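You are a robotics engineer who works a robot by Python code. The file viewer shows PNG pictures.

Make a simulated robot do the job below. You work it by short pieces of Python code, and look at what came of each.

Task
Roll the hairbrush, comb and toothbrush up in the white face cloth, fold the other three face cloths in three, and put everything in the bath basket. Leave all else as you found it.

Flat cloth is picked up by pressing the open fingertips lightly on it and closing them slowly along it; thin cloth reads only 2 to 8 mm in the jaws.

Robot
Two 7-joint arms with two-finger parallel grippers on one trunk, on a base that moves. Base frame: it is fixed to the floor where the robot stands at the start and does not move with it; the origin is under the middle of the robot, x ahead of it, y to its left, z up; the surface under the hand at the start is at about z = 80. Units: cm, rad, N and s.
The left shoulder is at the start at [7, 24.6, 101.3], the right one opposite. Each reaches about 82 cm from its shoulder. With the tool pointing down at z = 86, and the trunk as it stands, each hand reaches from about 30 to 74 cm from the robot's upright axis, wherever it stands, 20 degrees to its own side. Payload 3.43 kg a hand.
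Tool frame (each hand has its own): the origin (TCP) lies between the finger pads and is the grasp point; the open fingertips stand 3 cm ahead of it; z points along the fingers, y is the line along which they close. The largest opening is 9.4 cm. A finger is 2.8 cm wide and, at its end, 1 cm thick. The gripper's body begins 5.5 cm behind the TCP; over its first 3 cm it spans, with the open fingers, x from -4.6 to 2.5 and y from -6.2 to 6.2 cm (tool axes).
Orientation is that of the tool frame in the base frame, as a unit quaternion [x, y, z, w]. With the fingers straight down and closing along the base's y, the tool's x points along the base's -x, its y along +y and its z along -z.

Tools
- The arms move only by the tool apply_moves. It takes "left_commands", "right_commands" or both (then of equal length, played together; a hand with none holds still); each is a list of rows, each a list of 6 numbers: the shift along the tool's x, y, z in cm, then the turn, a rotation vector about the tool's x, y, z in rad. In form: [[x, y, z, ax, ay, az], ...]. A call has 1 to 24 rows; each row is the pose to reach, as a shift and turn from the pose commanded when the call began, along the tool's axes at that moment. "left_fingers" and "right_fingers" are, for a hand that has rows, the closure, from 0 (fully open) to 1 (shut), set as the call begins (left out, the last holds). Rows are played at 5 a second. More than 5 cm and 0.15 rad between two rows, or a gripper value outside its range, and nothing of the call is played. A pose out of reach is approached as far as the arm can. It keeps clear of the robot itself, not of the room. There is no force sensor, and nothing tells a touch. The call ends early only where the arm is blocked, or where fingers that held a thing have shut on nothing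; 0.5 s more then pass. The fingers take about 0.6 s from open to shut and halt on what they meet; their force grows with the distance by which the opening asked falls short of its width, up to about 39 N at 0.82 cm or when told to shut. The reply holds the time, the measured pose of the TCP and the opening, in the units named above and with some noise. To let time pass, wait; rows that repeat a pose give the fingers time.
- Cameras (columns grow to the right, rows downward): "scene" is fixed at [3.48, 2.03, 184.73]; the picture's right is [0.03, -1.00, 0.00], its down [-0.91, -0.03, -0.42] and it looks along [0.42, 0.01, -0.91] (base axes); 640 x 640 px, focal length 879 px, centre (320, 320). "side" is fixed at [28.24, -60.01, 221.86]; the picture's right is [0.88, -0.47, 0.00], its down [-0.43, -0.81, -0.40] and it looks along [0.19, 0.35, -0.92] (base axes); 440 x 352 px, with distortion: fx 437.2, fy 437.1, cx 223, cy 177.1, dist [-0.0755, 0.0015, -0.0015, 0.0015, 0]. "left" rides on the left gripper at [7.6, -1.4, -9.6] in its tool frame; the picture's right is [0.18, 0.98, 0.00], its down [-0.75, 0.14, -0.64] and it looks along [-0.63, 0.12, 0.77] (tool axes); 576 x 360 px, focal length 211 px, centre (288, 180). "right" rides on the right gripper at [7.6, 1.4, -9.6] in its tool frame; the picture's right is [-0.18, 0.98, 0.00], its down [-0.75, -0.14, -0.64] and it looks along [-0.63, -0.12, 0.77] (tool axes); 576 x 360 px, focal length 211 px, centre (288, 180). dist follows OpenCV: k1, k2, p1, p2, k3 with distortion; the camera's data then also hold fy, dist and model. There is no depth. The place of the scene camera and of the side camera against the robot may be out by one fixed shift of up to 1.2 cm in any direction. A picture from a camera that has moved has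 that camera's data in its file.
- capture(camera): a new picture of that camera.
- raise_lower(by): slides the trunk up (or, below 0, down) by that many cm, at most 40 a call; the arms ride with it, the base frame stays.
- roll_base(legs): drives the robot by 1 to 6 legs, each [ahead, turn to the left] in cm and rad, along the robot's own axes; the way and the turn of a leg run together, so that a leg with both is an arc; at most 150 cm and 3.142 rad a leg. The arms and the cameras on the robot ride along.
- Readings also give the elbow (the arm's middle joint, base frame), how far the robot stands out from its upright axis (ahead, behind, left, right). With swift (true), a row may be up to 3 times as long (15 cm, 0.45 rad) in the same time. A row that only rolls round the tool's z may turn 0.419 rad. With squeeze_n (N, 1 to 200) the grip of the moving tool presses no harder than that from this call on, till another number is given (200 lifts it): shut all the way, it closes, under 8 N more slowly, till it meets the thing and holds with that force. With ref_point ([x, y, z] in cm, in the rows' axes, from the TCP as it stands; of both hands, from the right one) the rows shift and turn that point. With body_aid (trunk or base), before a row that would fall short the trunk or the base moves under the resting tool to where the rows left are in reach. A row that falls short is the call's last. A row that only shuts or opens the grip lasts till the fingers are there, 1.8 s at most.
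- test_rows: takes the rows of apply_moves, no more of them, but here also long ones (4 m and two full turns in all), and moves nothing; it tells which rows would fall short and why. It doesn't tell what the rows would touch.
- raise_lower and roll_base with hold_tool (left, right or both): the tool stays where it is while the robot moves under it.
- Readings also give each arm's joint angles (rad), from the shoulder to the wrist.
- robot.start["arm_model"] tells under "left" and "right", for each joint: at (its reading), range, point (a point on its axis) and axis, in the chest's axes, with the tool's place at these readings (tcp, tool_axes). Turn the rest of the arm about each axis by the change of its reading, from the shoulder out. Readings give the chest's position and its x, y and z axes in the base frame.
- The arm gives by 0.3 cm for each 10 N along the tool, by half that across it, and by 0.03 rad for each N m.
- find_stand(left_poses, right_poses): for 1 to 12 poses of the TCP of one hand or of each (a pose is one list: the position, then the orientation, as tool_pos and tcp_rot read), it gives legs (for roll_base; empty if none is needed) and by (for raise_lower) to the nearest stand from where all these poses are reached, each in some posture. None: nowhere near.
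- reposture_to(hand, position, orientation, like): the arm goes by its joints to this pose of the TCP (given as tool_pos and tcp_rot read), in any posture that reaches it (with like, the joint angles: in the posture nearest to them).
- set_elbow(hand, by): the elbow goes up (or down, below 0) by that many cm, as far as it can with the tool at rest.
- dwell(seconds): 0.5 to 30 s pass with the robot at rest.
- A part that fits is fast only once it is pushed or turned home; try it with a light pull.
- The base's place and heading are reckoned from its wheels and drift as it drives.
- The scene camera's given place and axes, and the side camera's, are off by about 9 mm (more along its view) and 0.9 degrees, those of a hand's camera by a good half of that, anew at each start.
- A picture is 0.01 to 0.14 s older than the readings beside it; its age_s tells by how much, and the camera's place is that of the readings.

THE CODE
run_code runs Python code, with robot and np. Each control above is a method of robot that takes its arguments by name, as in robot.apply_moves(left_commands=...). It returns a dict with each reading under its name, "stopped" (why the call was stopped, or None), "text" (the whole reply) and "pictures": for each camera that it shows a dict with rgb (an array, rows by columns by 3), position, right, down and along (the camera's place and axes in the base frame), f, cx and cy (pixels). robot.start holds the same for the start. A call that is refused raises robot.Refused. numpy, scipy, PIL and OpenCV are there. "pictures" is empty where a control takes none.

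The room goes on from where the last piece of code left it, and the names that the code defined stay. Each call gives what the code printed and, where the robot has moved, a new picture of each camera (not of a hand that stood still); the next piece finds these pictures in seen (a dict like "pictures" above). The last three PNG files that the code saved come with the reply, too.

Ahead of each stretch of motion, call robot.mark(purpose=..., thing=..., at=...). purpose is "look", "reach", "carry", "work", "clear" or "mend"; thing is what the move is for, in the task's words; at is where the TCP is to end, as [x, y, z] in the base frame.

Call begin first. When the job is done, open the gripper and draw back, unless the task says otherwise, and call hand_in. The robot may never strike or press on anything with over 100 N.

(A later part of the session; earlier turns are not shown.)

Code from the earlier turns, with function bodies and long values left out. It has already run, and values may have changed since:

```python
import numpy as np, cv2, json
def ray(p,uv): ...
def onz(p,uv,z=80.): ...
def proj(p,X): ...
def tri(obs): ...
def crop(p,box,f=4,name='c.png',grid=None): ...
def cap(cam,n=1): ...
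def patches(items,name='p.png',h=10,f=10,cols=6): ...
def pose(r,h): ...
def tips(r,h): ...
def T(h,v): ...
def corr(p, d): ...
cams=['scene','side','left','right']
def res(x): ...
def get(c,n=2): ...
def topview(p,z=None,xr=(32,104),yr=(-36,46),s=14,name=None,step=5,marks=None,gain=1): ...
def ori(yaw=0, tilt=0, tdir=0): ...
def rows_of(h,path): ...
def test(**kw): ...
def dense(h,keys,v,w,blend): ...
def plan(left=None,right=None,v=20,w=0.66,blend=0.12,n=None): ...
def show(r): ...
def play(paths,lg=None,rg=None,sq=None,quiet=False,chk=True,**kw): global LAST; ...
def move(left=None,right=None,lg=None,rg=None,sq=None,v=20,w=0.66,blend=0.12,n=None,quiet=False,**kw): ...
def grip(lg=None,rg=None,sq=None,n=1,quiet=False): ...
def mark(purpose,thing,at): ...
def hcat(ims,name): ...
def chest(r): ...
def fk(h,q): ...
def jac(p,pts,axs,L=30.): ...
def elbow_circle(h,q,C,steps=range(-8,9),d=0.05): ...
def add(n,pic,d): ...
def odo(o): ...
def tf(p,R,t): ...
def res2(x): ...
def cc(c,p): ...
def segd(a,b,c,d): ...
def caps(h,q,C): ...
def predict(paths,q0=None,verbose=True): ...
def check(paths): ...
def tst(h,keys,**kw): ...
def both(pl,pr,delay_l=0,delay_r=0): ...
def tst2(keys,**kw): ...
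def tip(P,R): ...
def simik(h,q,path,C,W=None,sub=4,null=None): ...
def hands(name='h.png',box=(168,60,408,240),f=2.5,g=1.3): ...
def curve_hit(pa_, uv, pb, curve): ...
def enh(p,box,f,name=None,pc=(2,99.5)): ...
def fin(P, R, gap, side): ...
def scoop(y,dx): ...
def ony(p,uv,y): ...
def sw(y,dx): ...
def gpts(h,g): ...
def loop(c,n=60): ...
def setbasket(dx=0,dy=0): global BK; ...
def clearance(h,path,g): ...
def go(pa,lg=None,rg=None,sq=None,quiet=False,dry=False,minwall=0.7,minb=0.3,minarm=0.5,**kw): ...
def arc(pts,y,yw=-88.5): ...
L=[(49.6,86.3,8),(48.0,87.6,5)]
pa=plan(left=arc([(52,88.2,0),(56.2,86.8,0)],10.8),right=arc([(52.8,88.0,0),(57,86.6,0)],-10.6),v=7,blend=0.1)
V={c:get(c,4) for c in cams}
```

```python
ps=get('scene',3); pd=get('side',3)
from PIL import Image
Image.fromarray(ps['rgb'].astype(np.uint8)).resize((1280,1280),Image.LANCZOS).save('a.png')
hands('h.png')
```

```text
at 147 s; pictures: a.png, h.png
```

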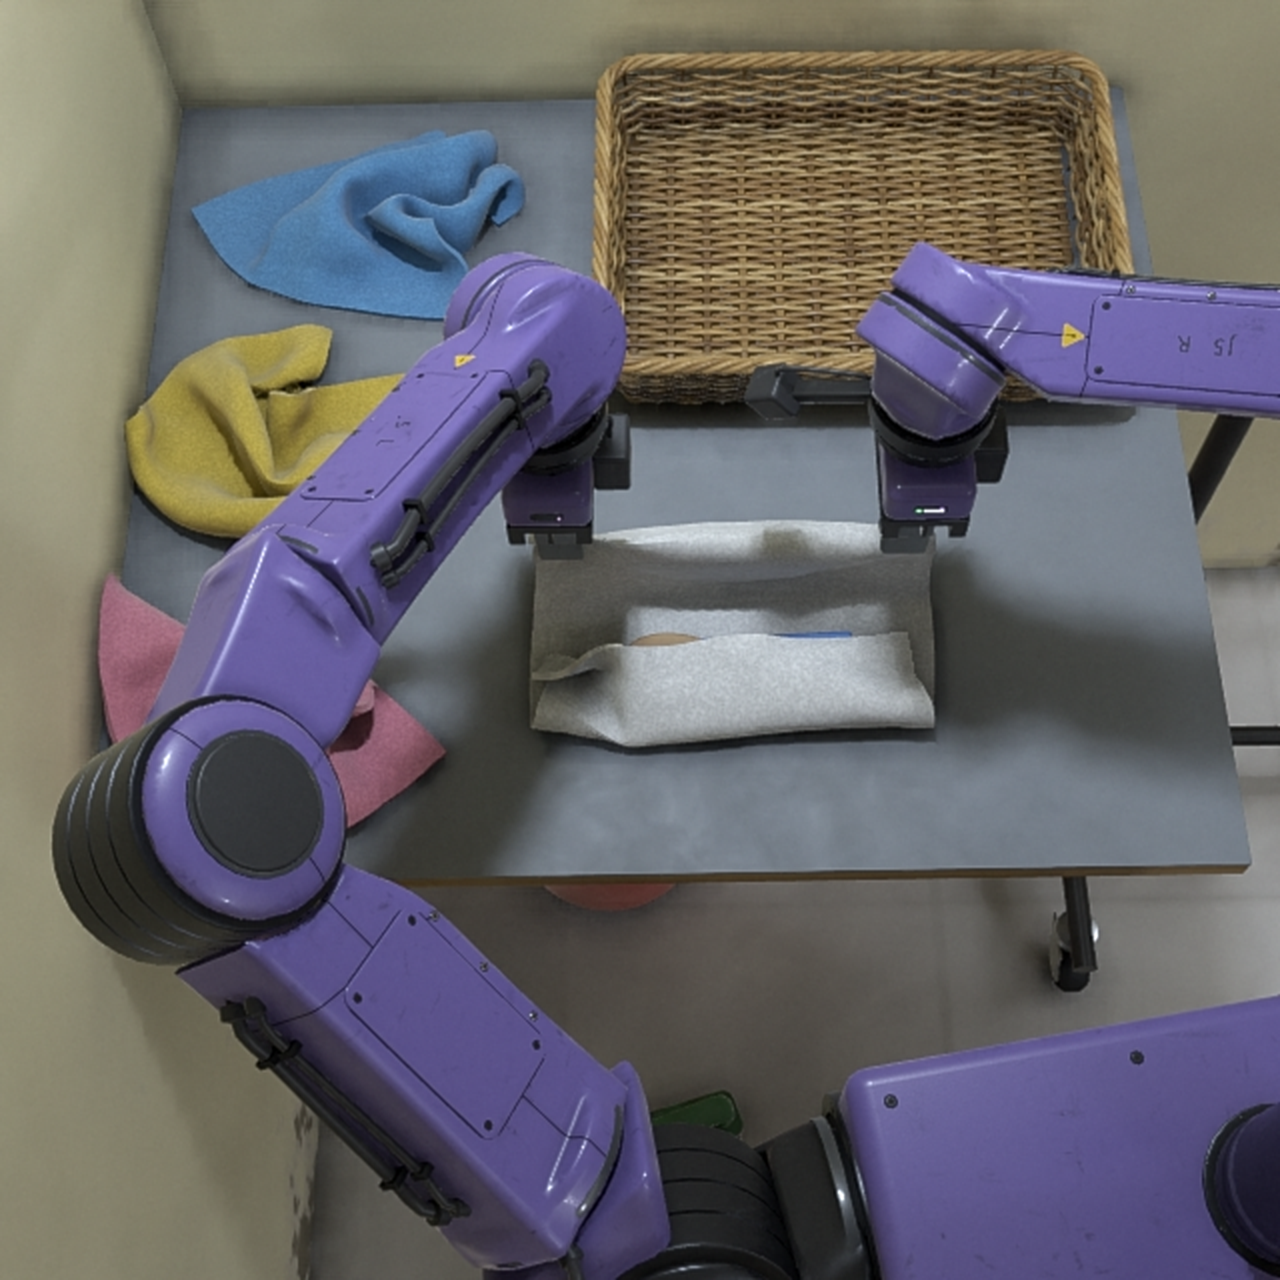

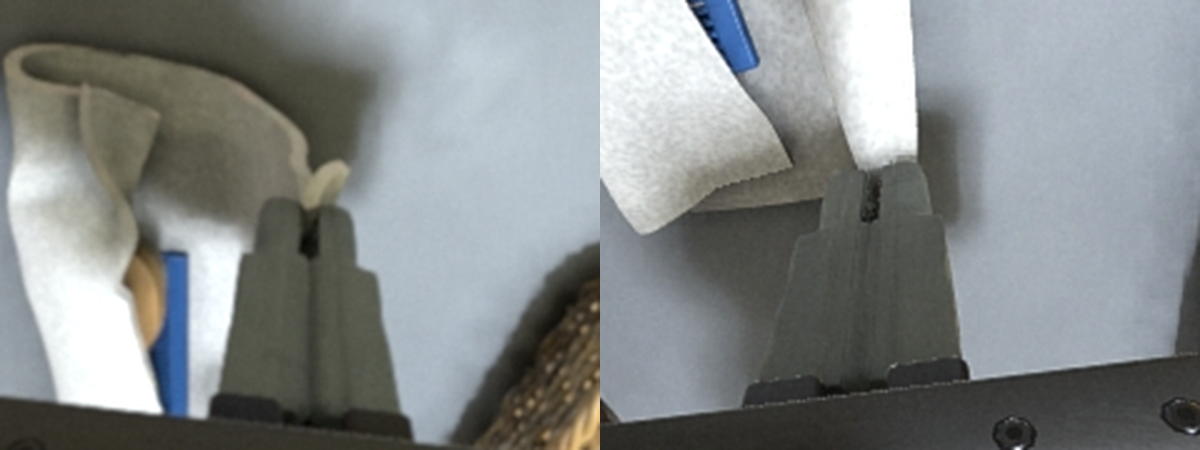

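```python
p0=cc('scene',robot.start['pictures']['scene'])
a=topview(p0,z=80.8,xr=(36,72),yr=(-34,20),s=20)
a.save('a.png')
b=topview(ps,z=80.6,xr=(40,62),yr=(-16,16),s=32,step=2)
b.save('b.png')
pl=get('left',3);pr=get('right',3)
hcat([Image.fromarray(np.clip(q['rgb']*1.2,0,255).astype(np.uint8)).crop((100,20,400,260)).resize((900,720),Image.LANCZOS) for q in (pl,pr)],'c.png')
```

```text
at 147 s; pictures: a.png, b.png, c.png
```

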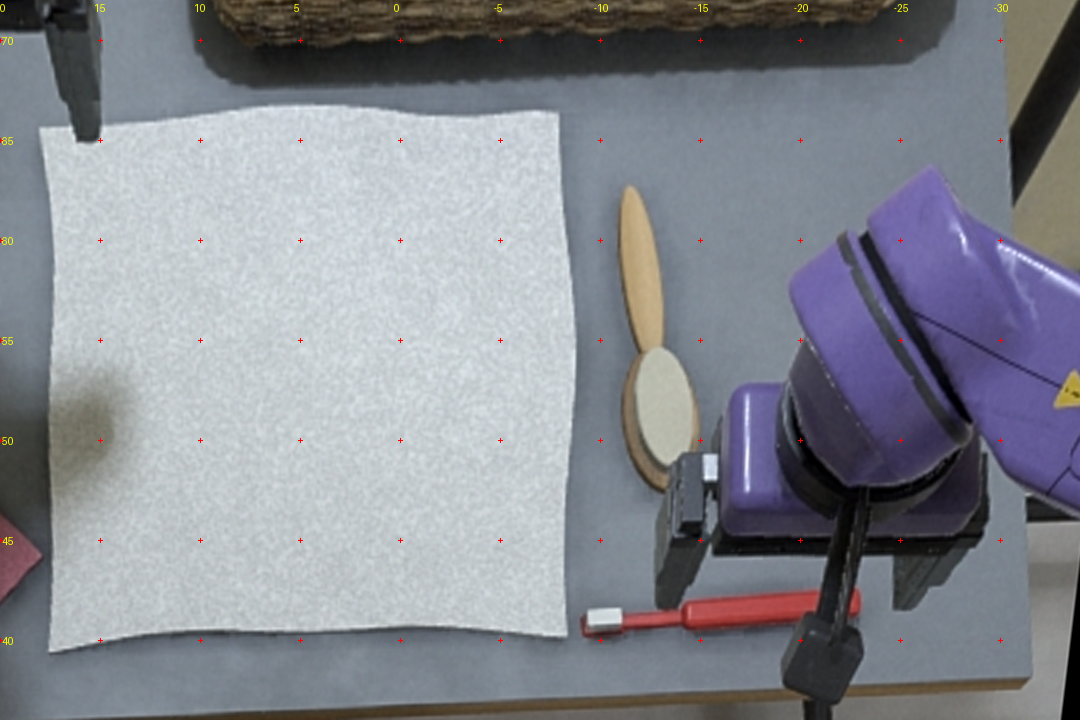

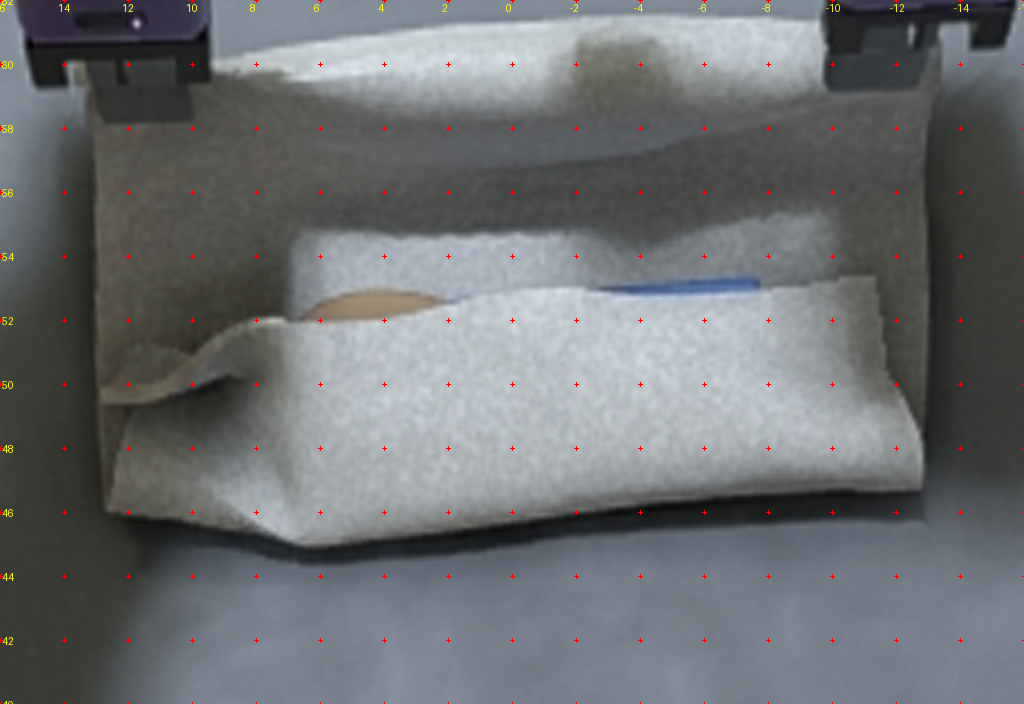

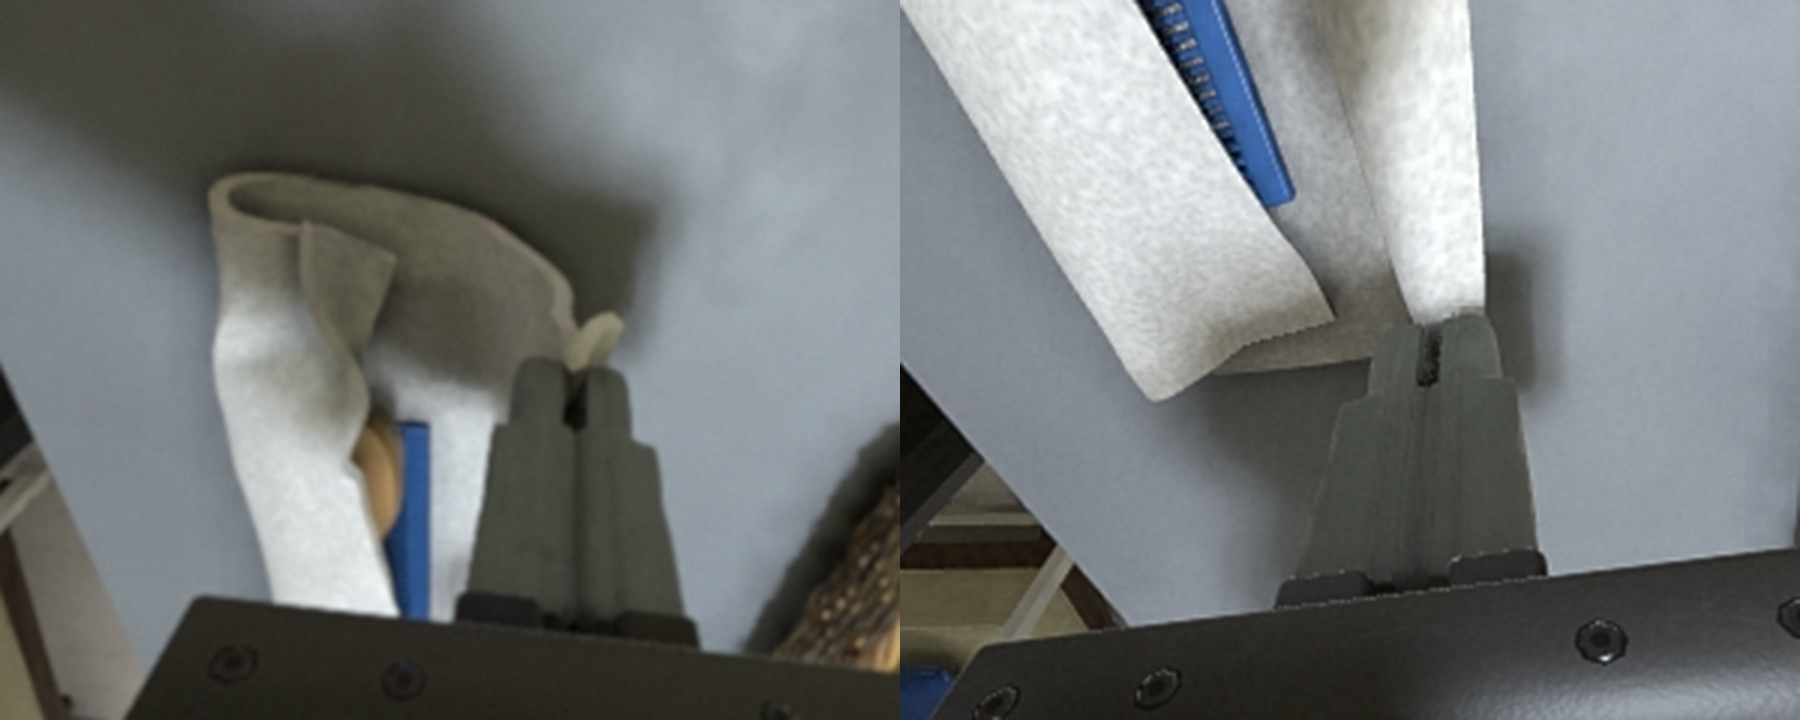

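```python
mark('work','white face cloth',[55.2,10.8,92.6])
pa=plan(arc([(55.2,89.7,0)],10.8),arc([(55.9,89.7,0)],-10.6),v=6)
r=go(pa)
def look(xr=(40,62),yr=(-16,16),box=(100,20,400,260),z=80.6):
    global ps,pl,pr
    ps=get('scene',3);topview(ps,z=z,xr=xr,yr=yr,s=int(1000/(yr[1]-yr[0])),step=2).save('b.png')
    pl=get('left',3);pr=get('right',3)
    hcat([Image.fromarray(np.clip(q['rgb']*1.2,0,255).astype(np.uint8)).crop(box).resize((800,int(800*(box[3]-box[1])/(box[2]-box[0]))),Image.LANCZOS) for q in (pl,pr)],'c.png')
look()
```

```text
rows 5 elbow-wall 10.8 arms 5.8 | left basket 11.8 walls 19.1 body-table 11.1 | right basket 11.4 walls 37.2 body-table 10.9 
t=148.2 
 left: [55.11 10.77 92.65] err [-0.09 -0.03 -0.05] rot 0.4 gap 0.41 elbow [24.2, 21.8, 119.3] q [ 2.5   0.67  0.63  1.73 -0.46 -1.52 -0.68]
 right: [ 55.95 -10.55  92.61] err [ 0.05  0.05 -0.09] rot 0.4 gap 0.3 elbow [47.9, -43.1, 113.3] q [ 2.01  0.18  1.34  1.47  1.46  1.79 -0.75] 
 chest [9.72, -23.15, 101.57] base [9.82, -23.09, 0.194] out [57.0, 27.0, 49.0, 34.0]
at 148 s; pictures: scene, right, left, side, b.png, c.png
```

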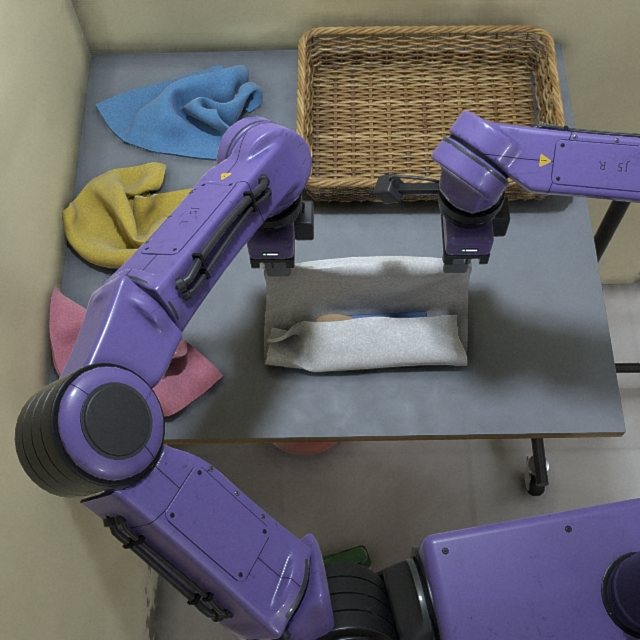

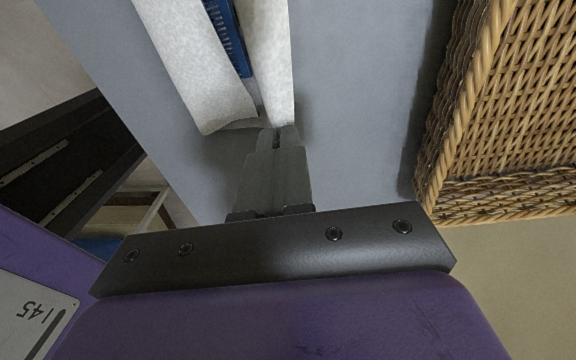

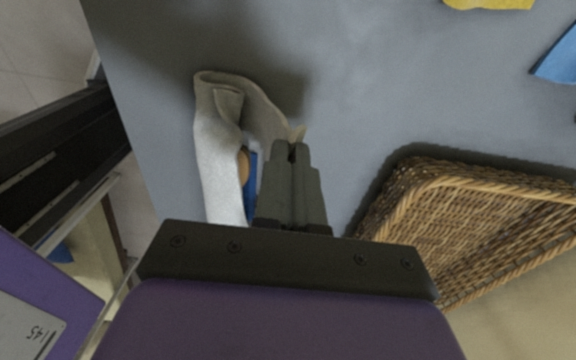

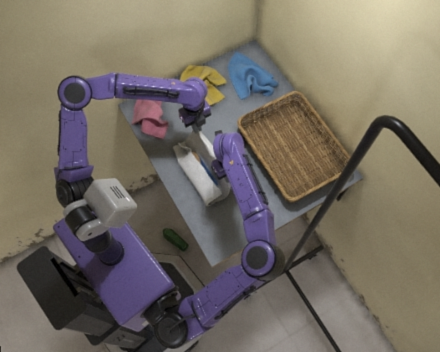

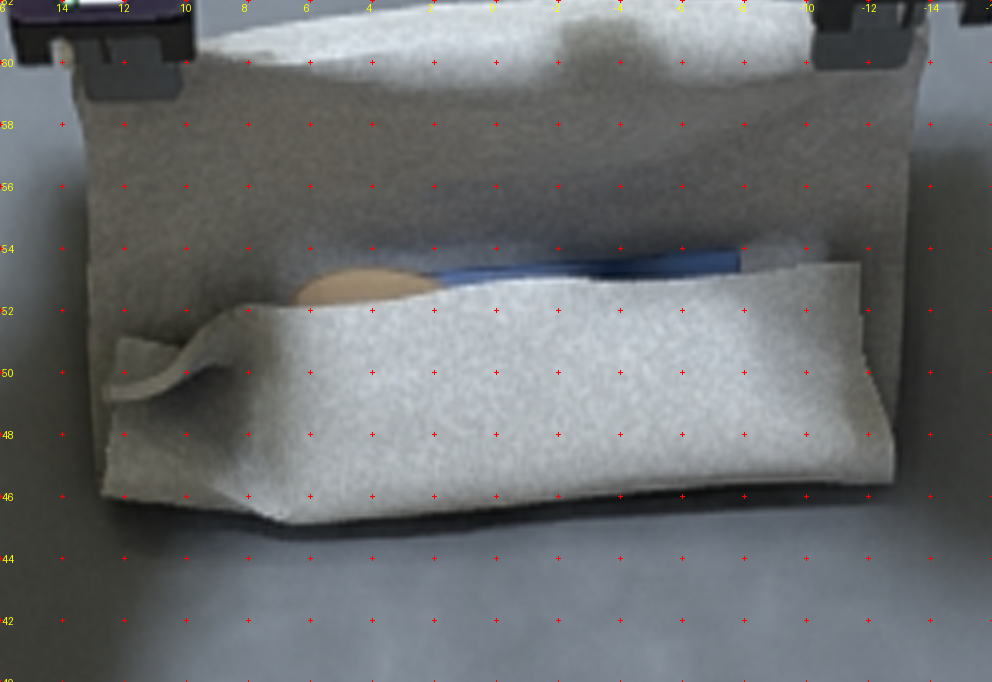

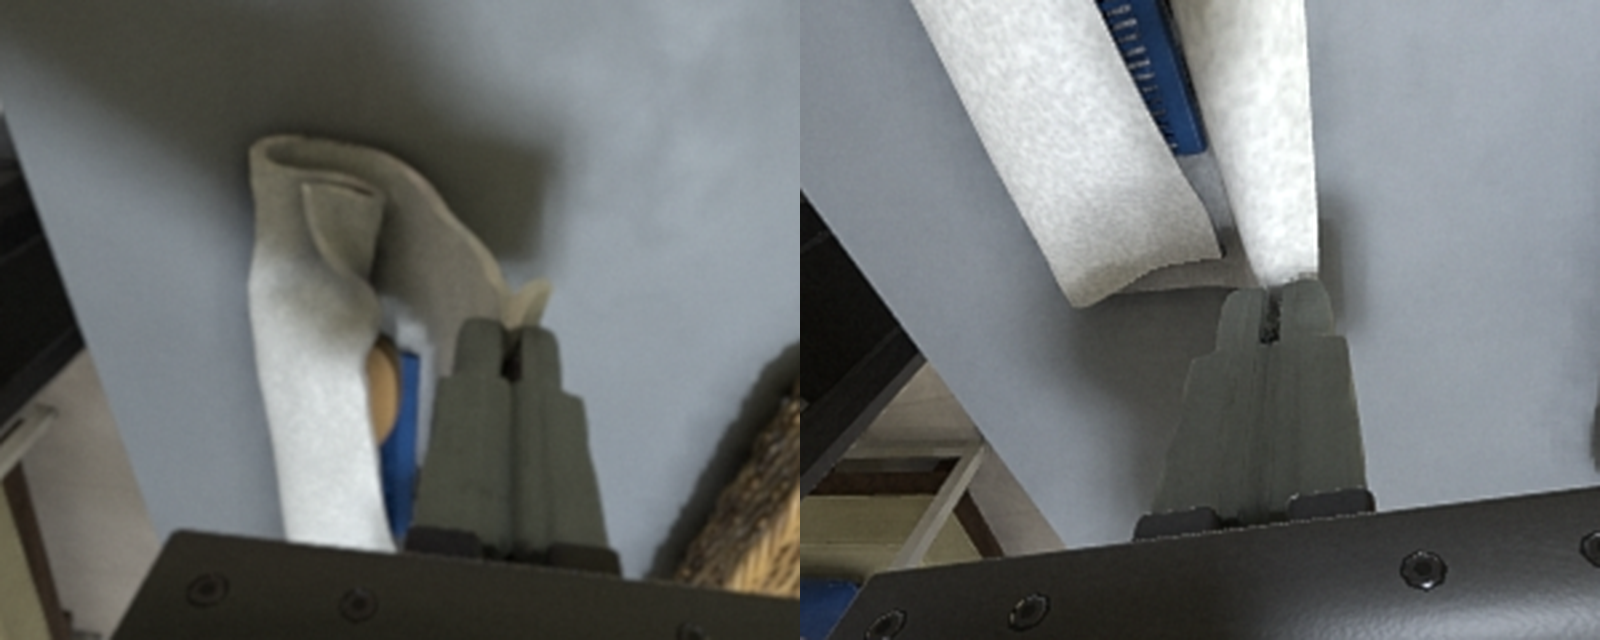

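```python
pd=get('side',4)
def S(u,v): # top view px -> scene px
    s=31; return proj(ps,np.array([[62-v/s,16-u/s,80.6]]))[0]
def Hc(u,v): return (100+(u%800)*300/800,20+v*300/800)
for n,sv,hv,c in [('comb far right',(740,252),(1207,152),pr),('flap corner R',(860,263),(1221,258),pr),('crease R',(893,483),(1080,308),pr),('J top',(103,388),(304,186),pl),('J base',(116,339),(383,190),pl),('crease L',(103,493),(252,147),pl)]:
    print(n,tri([(ps,S(*sv)),(c,Hc(*hv))]))
enh(pd,(160,125,240,215),10,'a.png')
enh(pl,(170,55,300,230),6,'b.png');enh(pr,(150,0,310,150),6,'c.png')
```

```text
comb far right (array([53.63, -7.83, 81.11]), array([0.02, 0.02]))
flap corner R (array([ 53.22, -11.65,  81.22]), array([0., 0.]))
crease R (array([ 46.52, -13.  ,  80.57]), array([0.2, 0.2]))
J top (array([48.25, 12.42, 83.33]), array([0.03, 0.03]))
J base (array([50.58, 12.2 , 81.59]), array([0.05, 0.05]))
crease L (array([45.88, 12.62, 81.14]), array([0.01, 0.01]))
at 148 s; pictures: a.png, b.png, c.png
```

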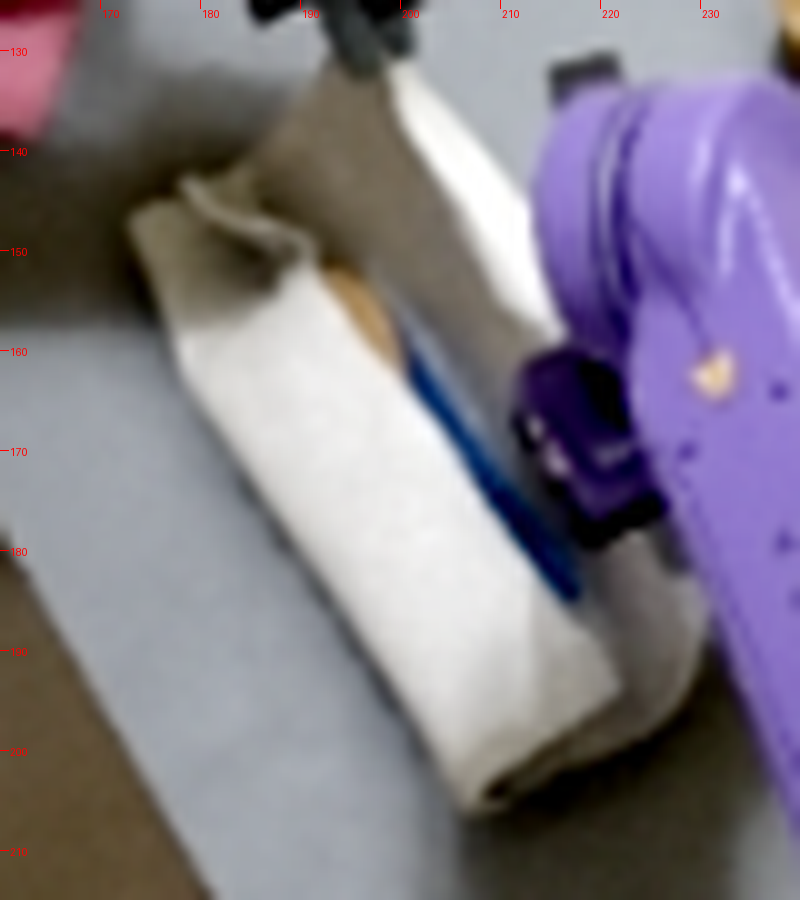

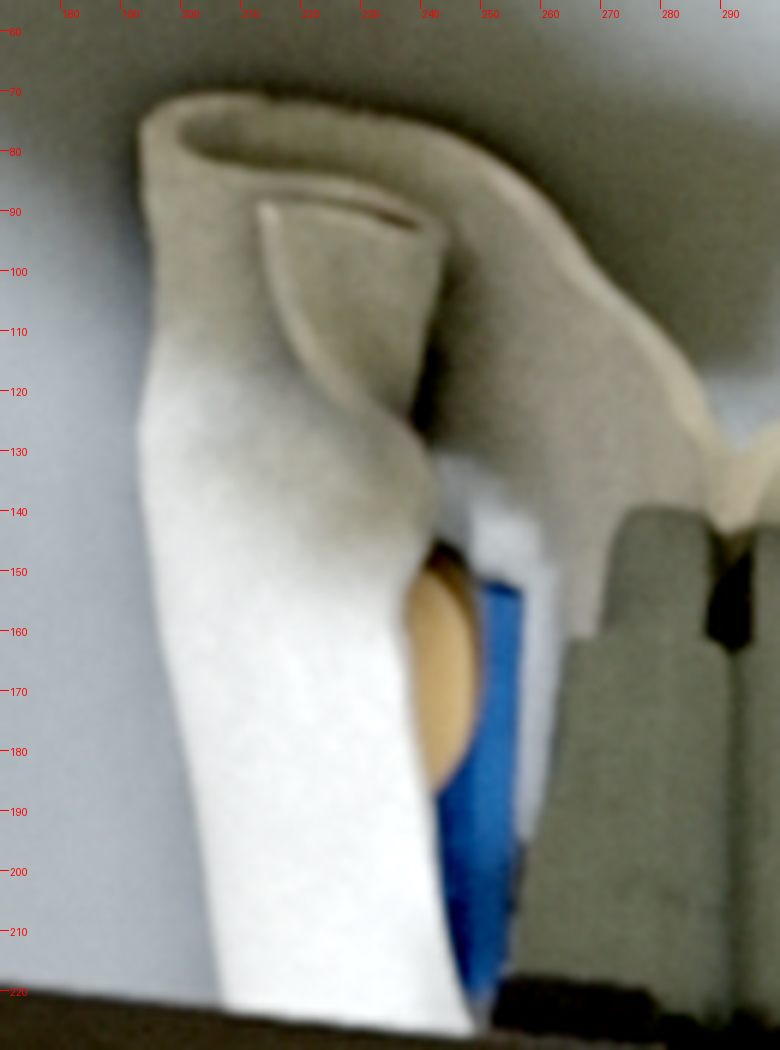

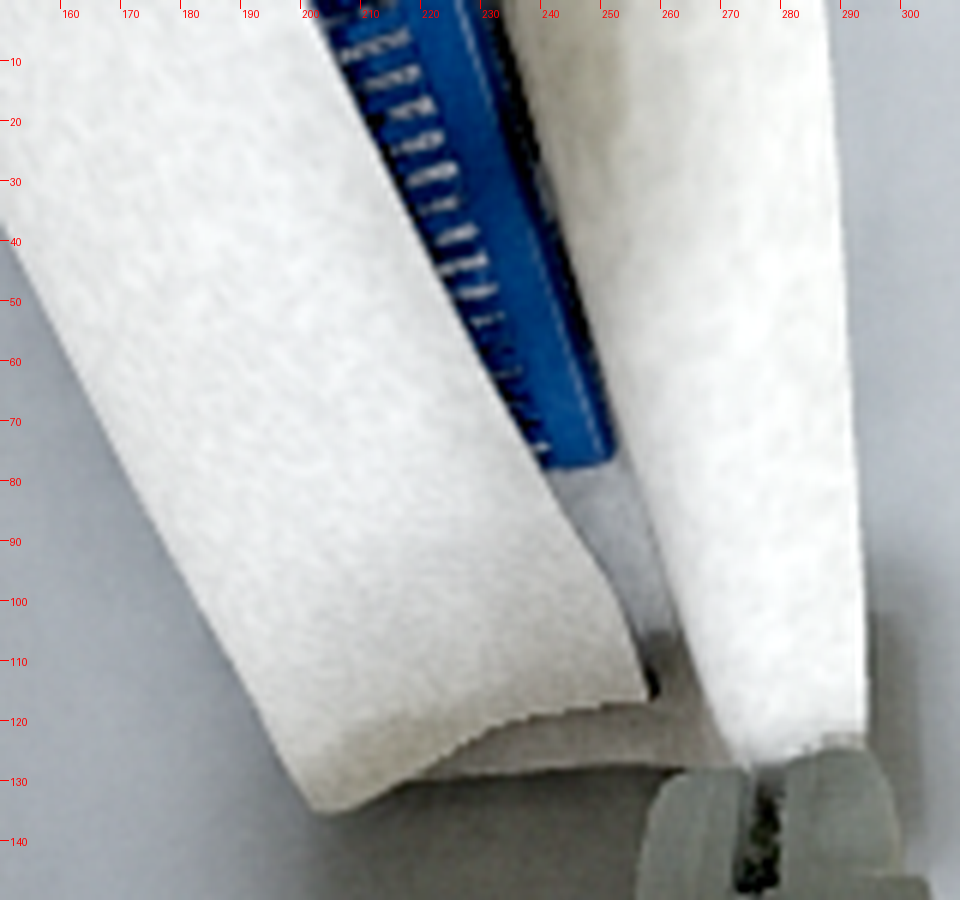

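```python
mark('work','white face cloth',[53.6,10.8,95.0])
pa=plan(arc([(53.6,92.0,0)],10.8),arc([(54.4,91.8,0)],-10.6),v=6)
r=go(pa)
look()
```

```text
rows 5 elbow-wall 10.2 arms 5.8 | left basket 13.7 walls 19.1 body-table 14.0 | right basket 13.4 walls 38.3 body-table 14.0 
t=149.9 
 left: [53.53 10.83 94.97] err [-0.07  0.03 -0.03] rot 0.3 gap 0.41 elbow [22.4, 22.1, 120.1] q [ 2.58  0.69  0.62  1.76 -0.41 -1.58 -0.66]
 right: [ 54.45 -10.52  94.72] err [ 0.05  0.08 -0.08] rot 0.4 gap 0.3 elbow [47.4, -43.3, 114.5] q [ 2.05  0.19  1.36  1.49  1.47  1.83 -0.73] 
 chest [9.72, -23.16, 101.57] base [9.82, -23.09, 0.194] out [56.0, 27.0, 50.0, 34.0]
at 150 s; pictures: scene, right, left, side, b.png, c.png
```

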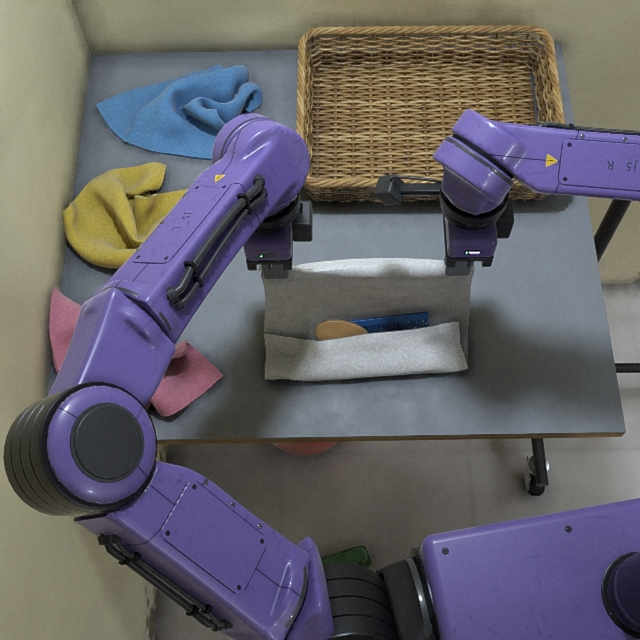

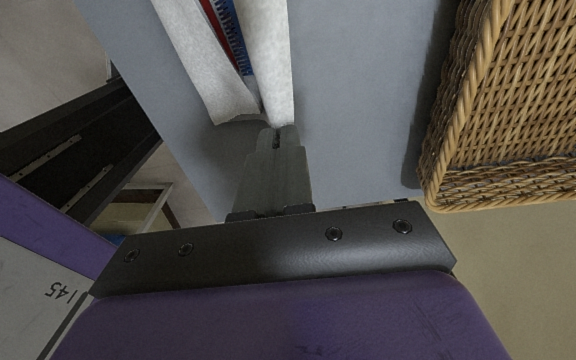

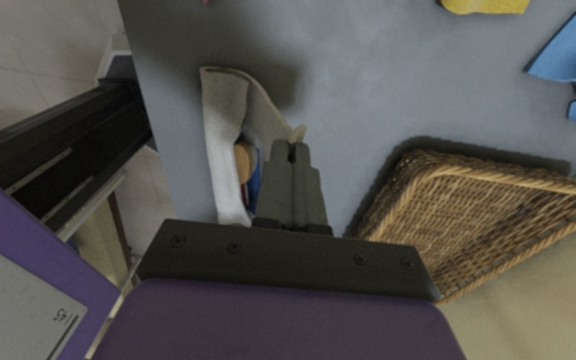

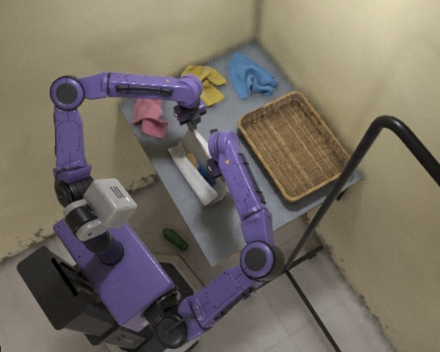

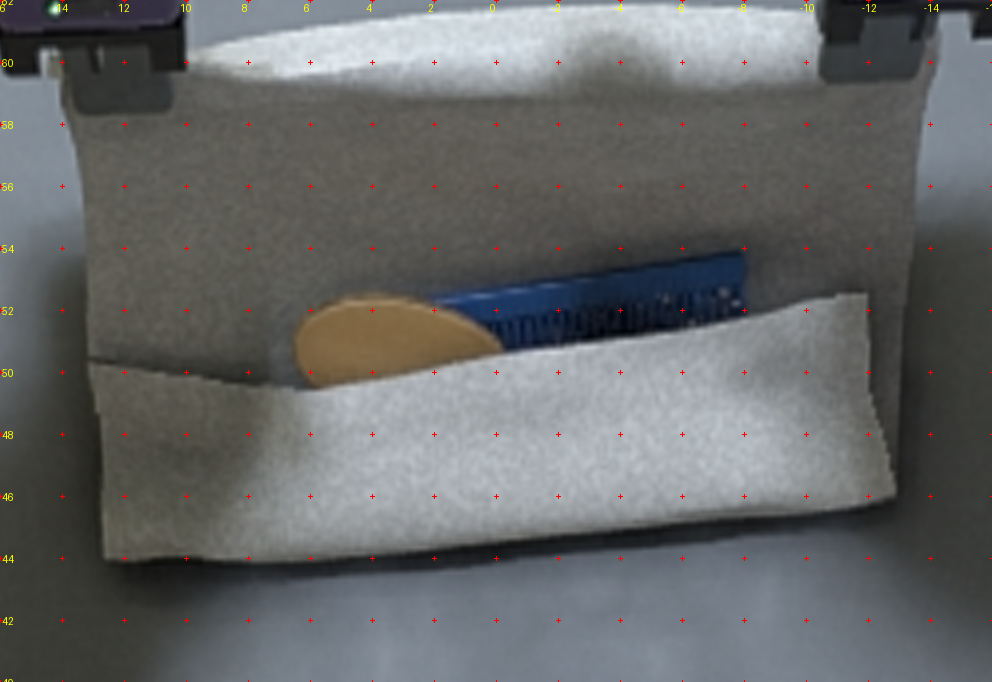

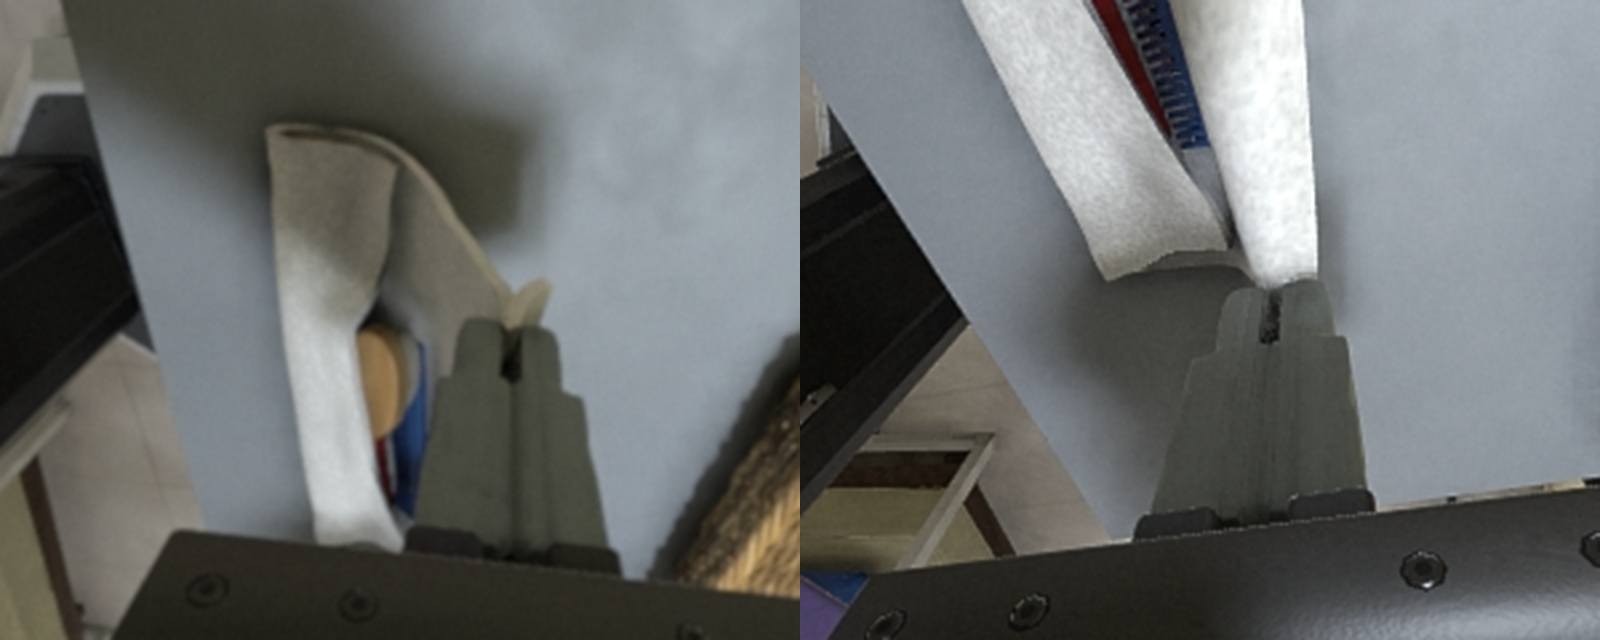

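```python
enh(pl,(185,55,315,185),7,'b.png');enh(pr,(170,0,310,140),7,'c.png')
pd=get('side',4);enh(pd,(160,125,240,215),10,'a.png')
```

```text
at 150 s; pictures: b.png, c.png, a.png
```

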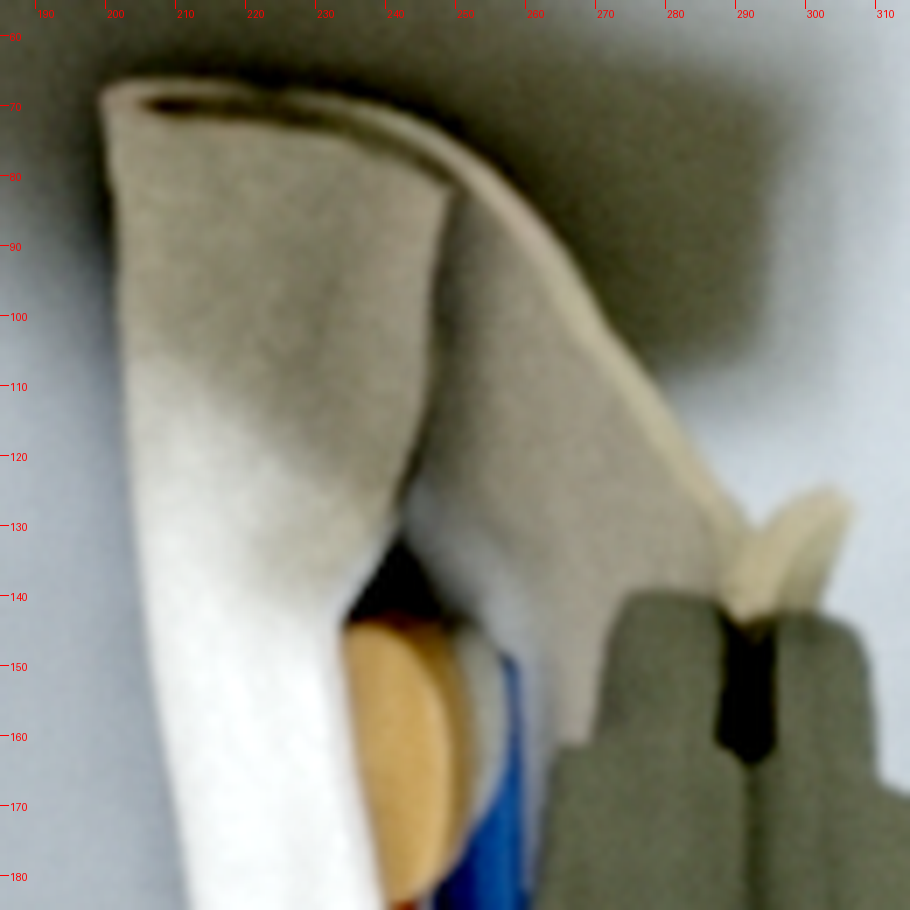

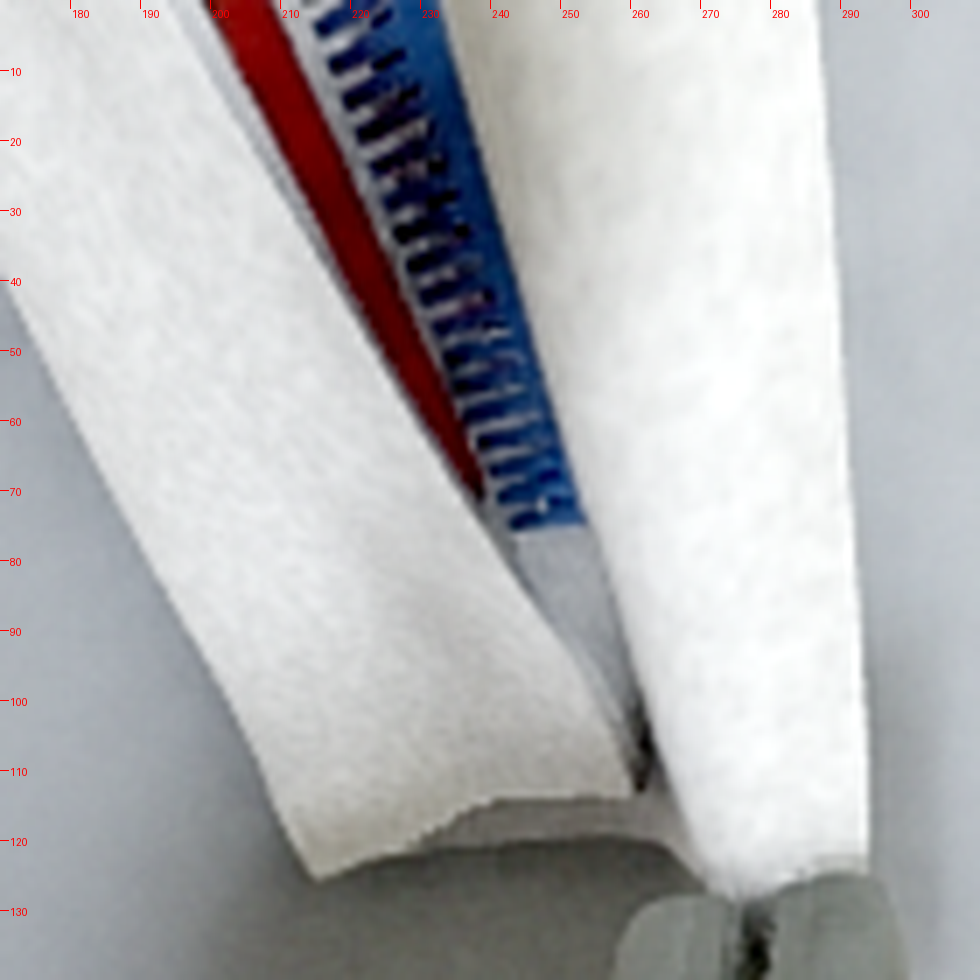

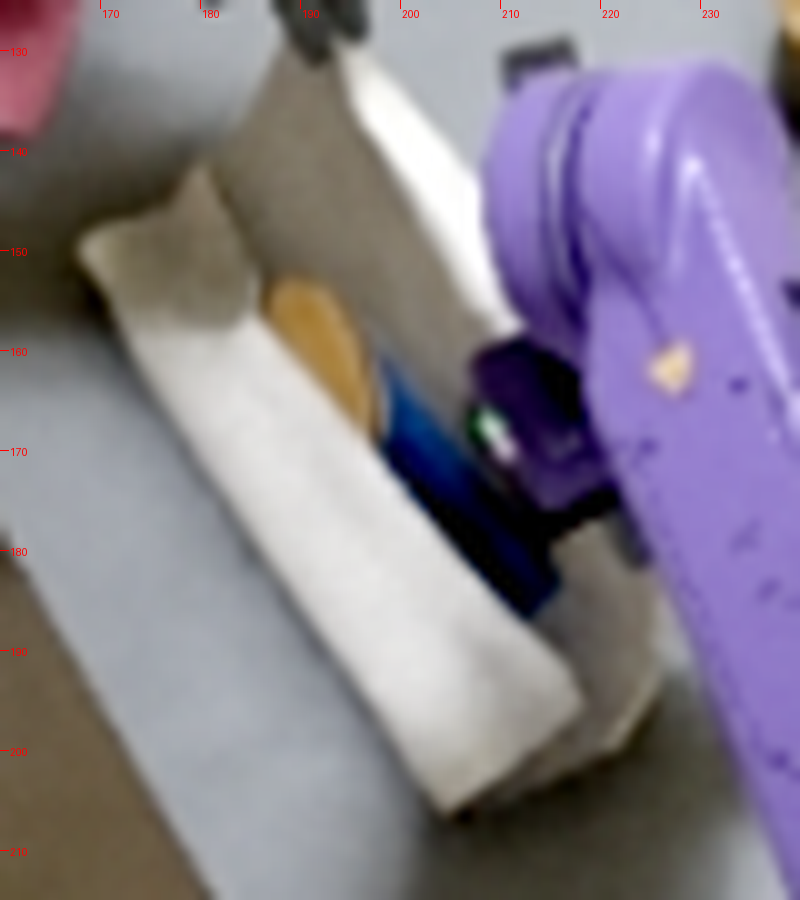

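```python
def Lp(u,v): return (185+u/7,55+v/7)
def Rp(u,v): return (170+u/7,v/7)
E=np.array([ony(pl,Lp(*q),12.7) for q in [(103,95),(180,83),(300,92),(400,118),(480,175),(550,260),(620,370),(690,480),(745,560)]])
print(E,np.linalg.norm(np.diff(E,axis=0),axis=1).sum())
print('flap',[ony(pl,Lp(*q),12.5) for q in [(150,118),(300,135),(450,192)]])
print('corner L',tri([(pl,Lp(452,195)),(ps,S(90,362))]),'crease L',tri([(pl,Lp(102,100)),(ps,S(104,556))]))
print('corner R',tri([(pr,Rp(636,795)),(ps,S(866,293))]),'crease R',tri([(pr,Rp(315,882)),(ps,S(896,495))]))
print('toothbrush',[onz(pr,Rp(*q),81.1) for q in [(240,0),(380,270),(482,490)]])
print('comb teeth',[onz(pr,Rp(*q),80.6) for q in [(305,0),(420,290),(515,530)]])
print('comb spine R',onz(ps,S(745,250),82))
print('flap edge',[ (onz(ps,S(*q),82.5)) for q in [(300,388),(500,352),(620,340),(750,318)]])
```

```text
[[44.03 12.7  81.23]
 [44.73 12.7  79.82]
 [46.33 12.7  78.88]
 [47.95 12.7  79.08]
 [49.49 12.7  81.1 ]
 [50.83 12.7  84.15]
 [51.97 12.7  87.45]
 [52.88 12.7  90.05]
 [53.47 12.7  91.6 ]] 18.84491075616826
flap [array([44.66, 12.5 , 81.15]), array([46.67, 12.5 , 80.39]), array([49.12, 12.5 , 81.55])]
corner L (array([49.3 , 12.86, 82.85]), array([0., 0.])) crease L (array([43.92, 12.59, 81.  ]), array([0.03, 0.03]))
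corner R (array([ 51.85, -11.76,  82.1 ]), array([0.03, 0.03])) crease R (array([ 45.87, -12.87,  81.03]), array([0.04, 0.04]))
toothbrush [array([49.23, -1.83, 81.1 ]), array([49.97, -4.69, 81.1 ]), array([50.52, -7.44, 81.1 ])]
comb teeth [array([49.87, -1.92, 80.6 ]), array([50.3 , -5.02, 80.6 ]), array([50.72, -8.13, 80.6 ])]
comb spine R [53.25 -7.89 82.  ]
flap edge [array([48.64,  6.25, 82.5 ]), array([49.78, -0.08, 82.5 ]), array([50.16, -3.88, 82.5 ]), array([50.85, -8.  , 82.5 ])]
at 150 s; pictures: none, as the robot has not moved
```

```python
mark('mend','white face cloth',[63.2,10.8,84.0])
pa=plan(arc([(57.3,89.0,0),(60.8,84.3,0),(63.2,81.0,0)],10.8),arc([(58.0,88.8,0),(61.3,84.3,0),(63.2,81.0,0)],-10.6),v=10)
r=go(pa)
look(xr=(42,68))
```

```text
rows 10 elbow-wall 10.4 arms 5.7 | left basket 3.2 walls 19.1 body-table 5.0 | right basket 3.3 walls 30.9 body-table 5.0 
t=152.4 
 left: [63.18 10.78 84.03] err [-0.02 -0.02  0.03] rot 0.3 gap 0.41 elbow [32.4, 18.5, 114.2] q [ 2.15  0.48  0.68  1.37 -0.5  -1.39 -0.83]
 right: [ 63.21 -10.52  83.95] err [ 0.01  0.08 -0.05] rot 0.4 gap 0.3 elbow [49.3, -40.6, 108.0] q [ 1.83  0.11  1.24  1.21  1.41  1.67 -0.88] 
 chest [9.73, -23.15, 101.56] base [9.82, -23.09, 0.194] out [65.0, 27.0, 44.0, 32.0]
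at 152 s; pictures: scene, right, left, side, b.png, c.png
```

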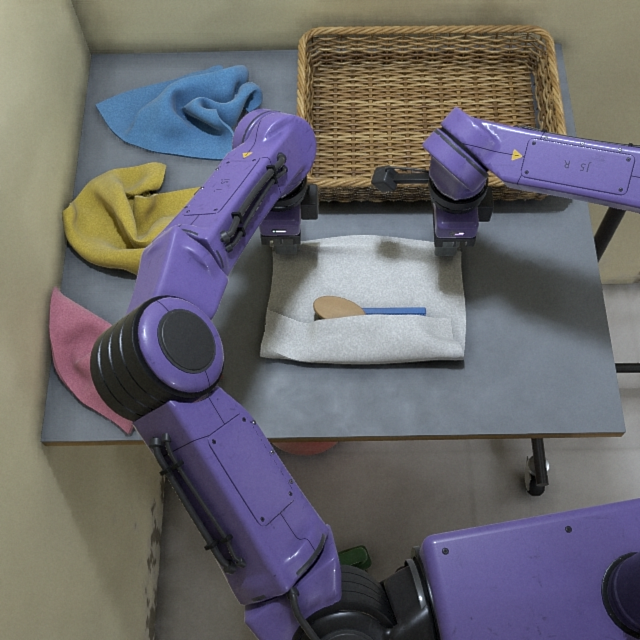

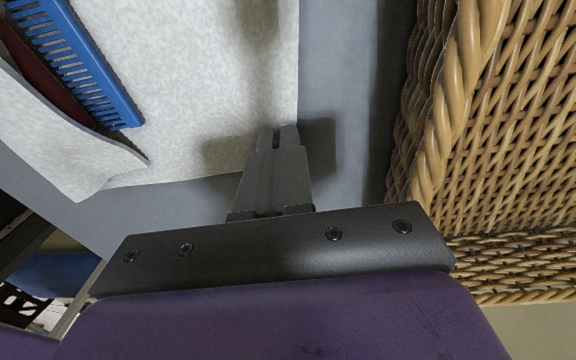

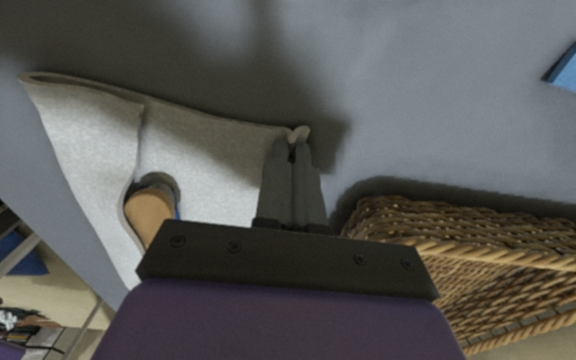

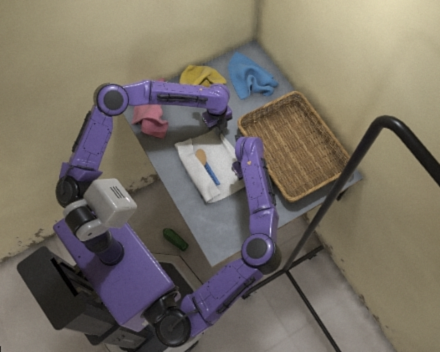

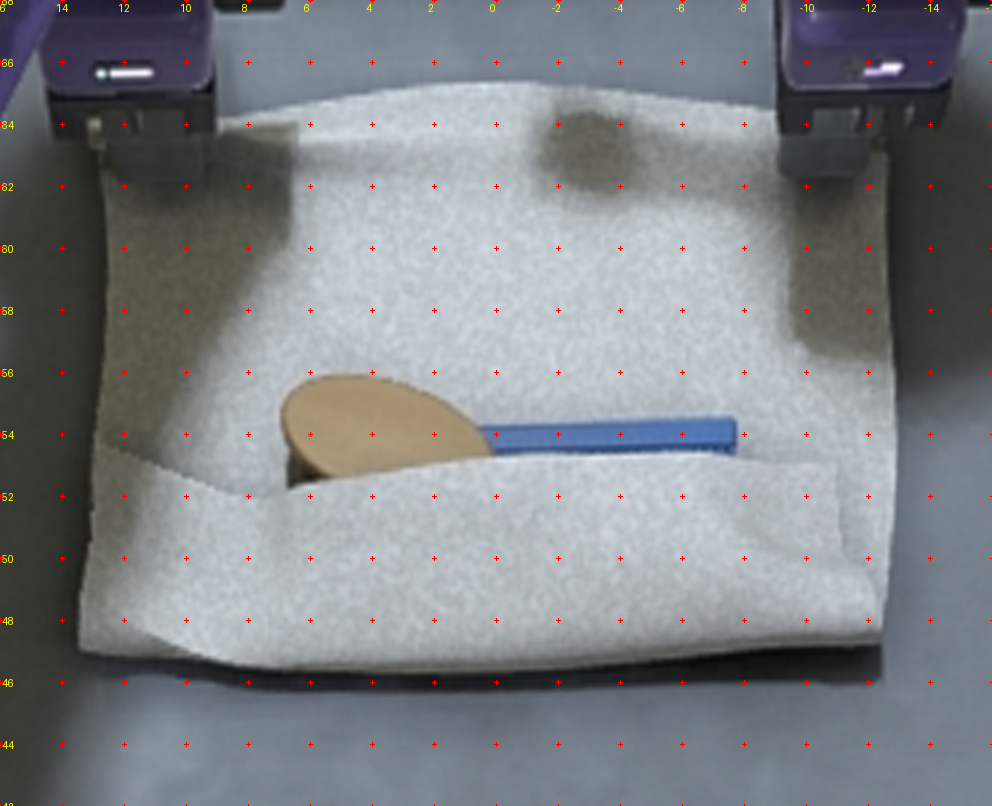

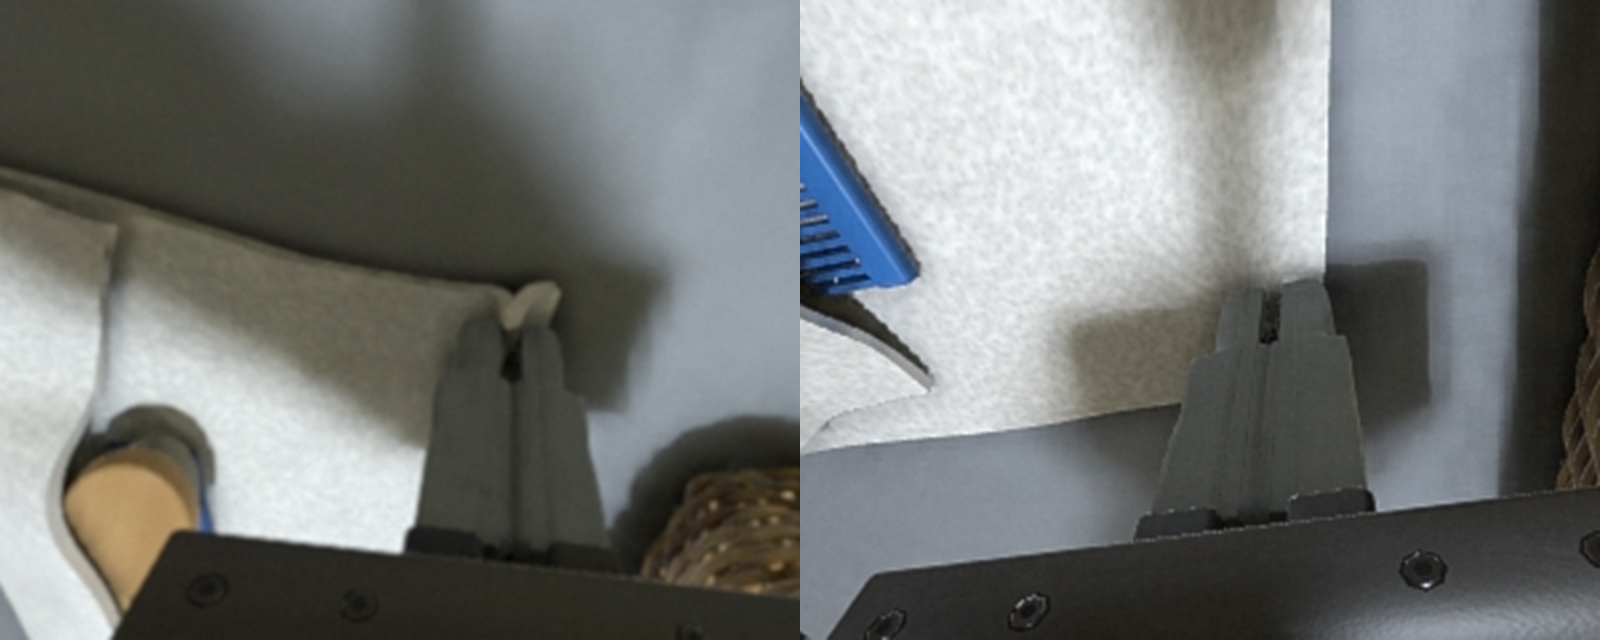

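```python
enh(pr,(0,10,180,210),6,'c.png');enh(pl,(10,60,200,300),5,'b.png')
```

```text
at 152 s; pictures: c.png, b.png
```

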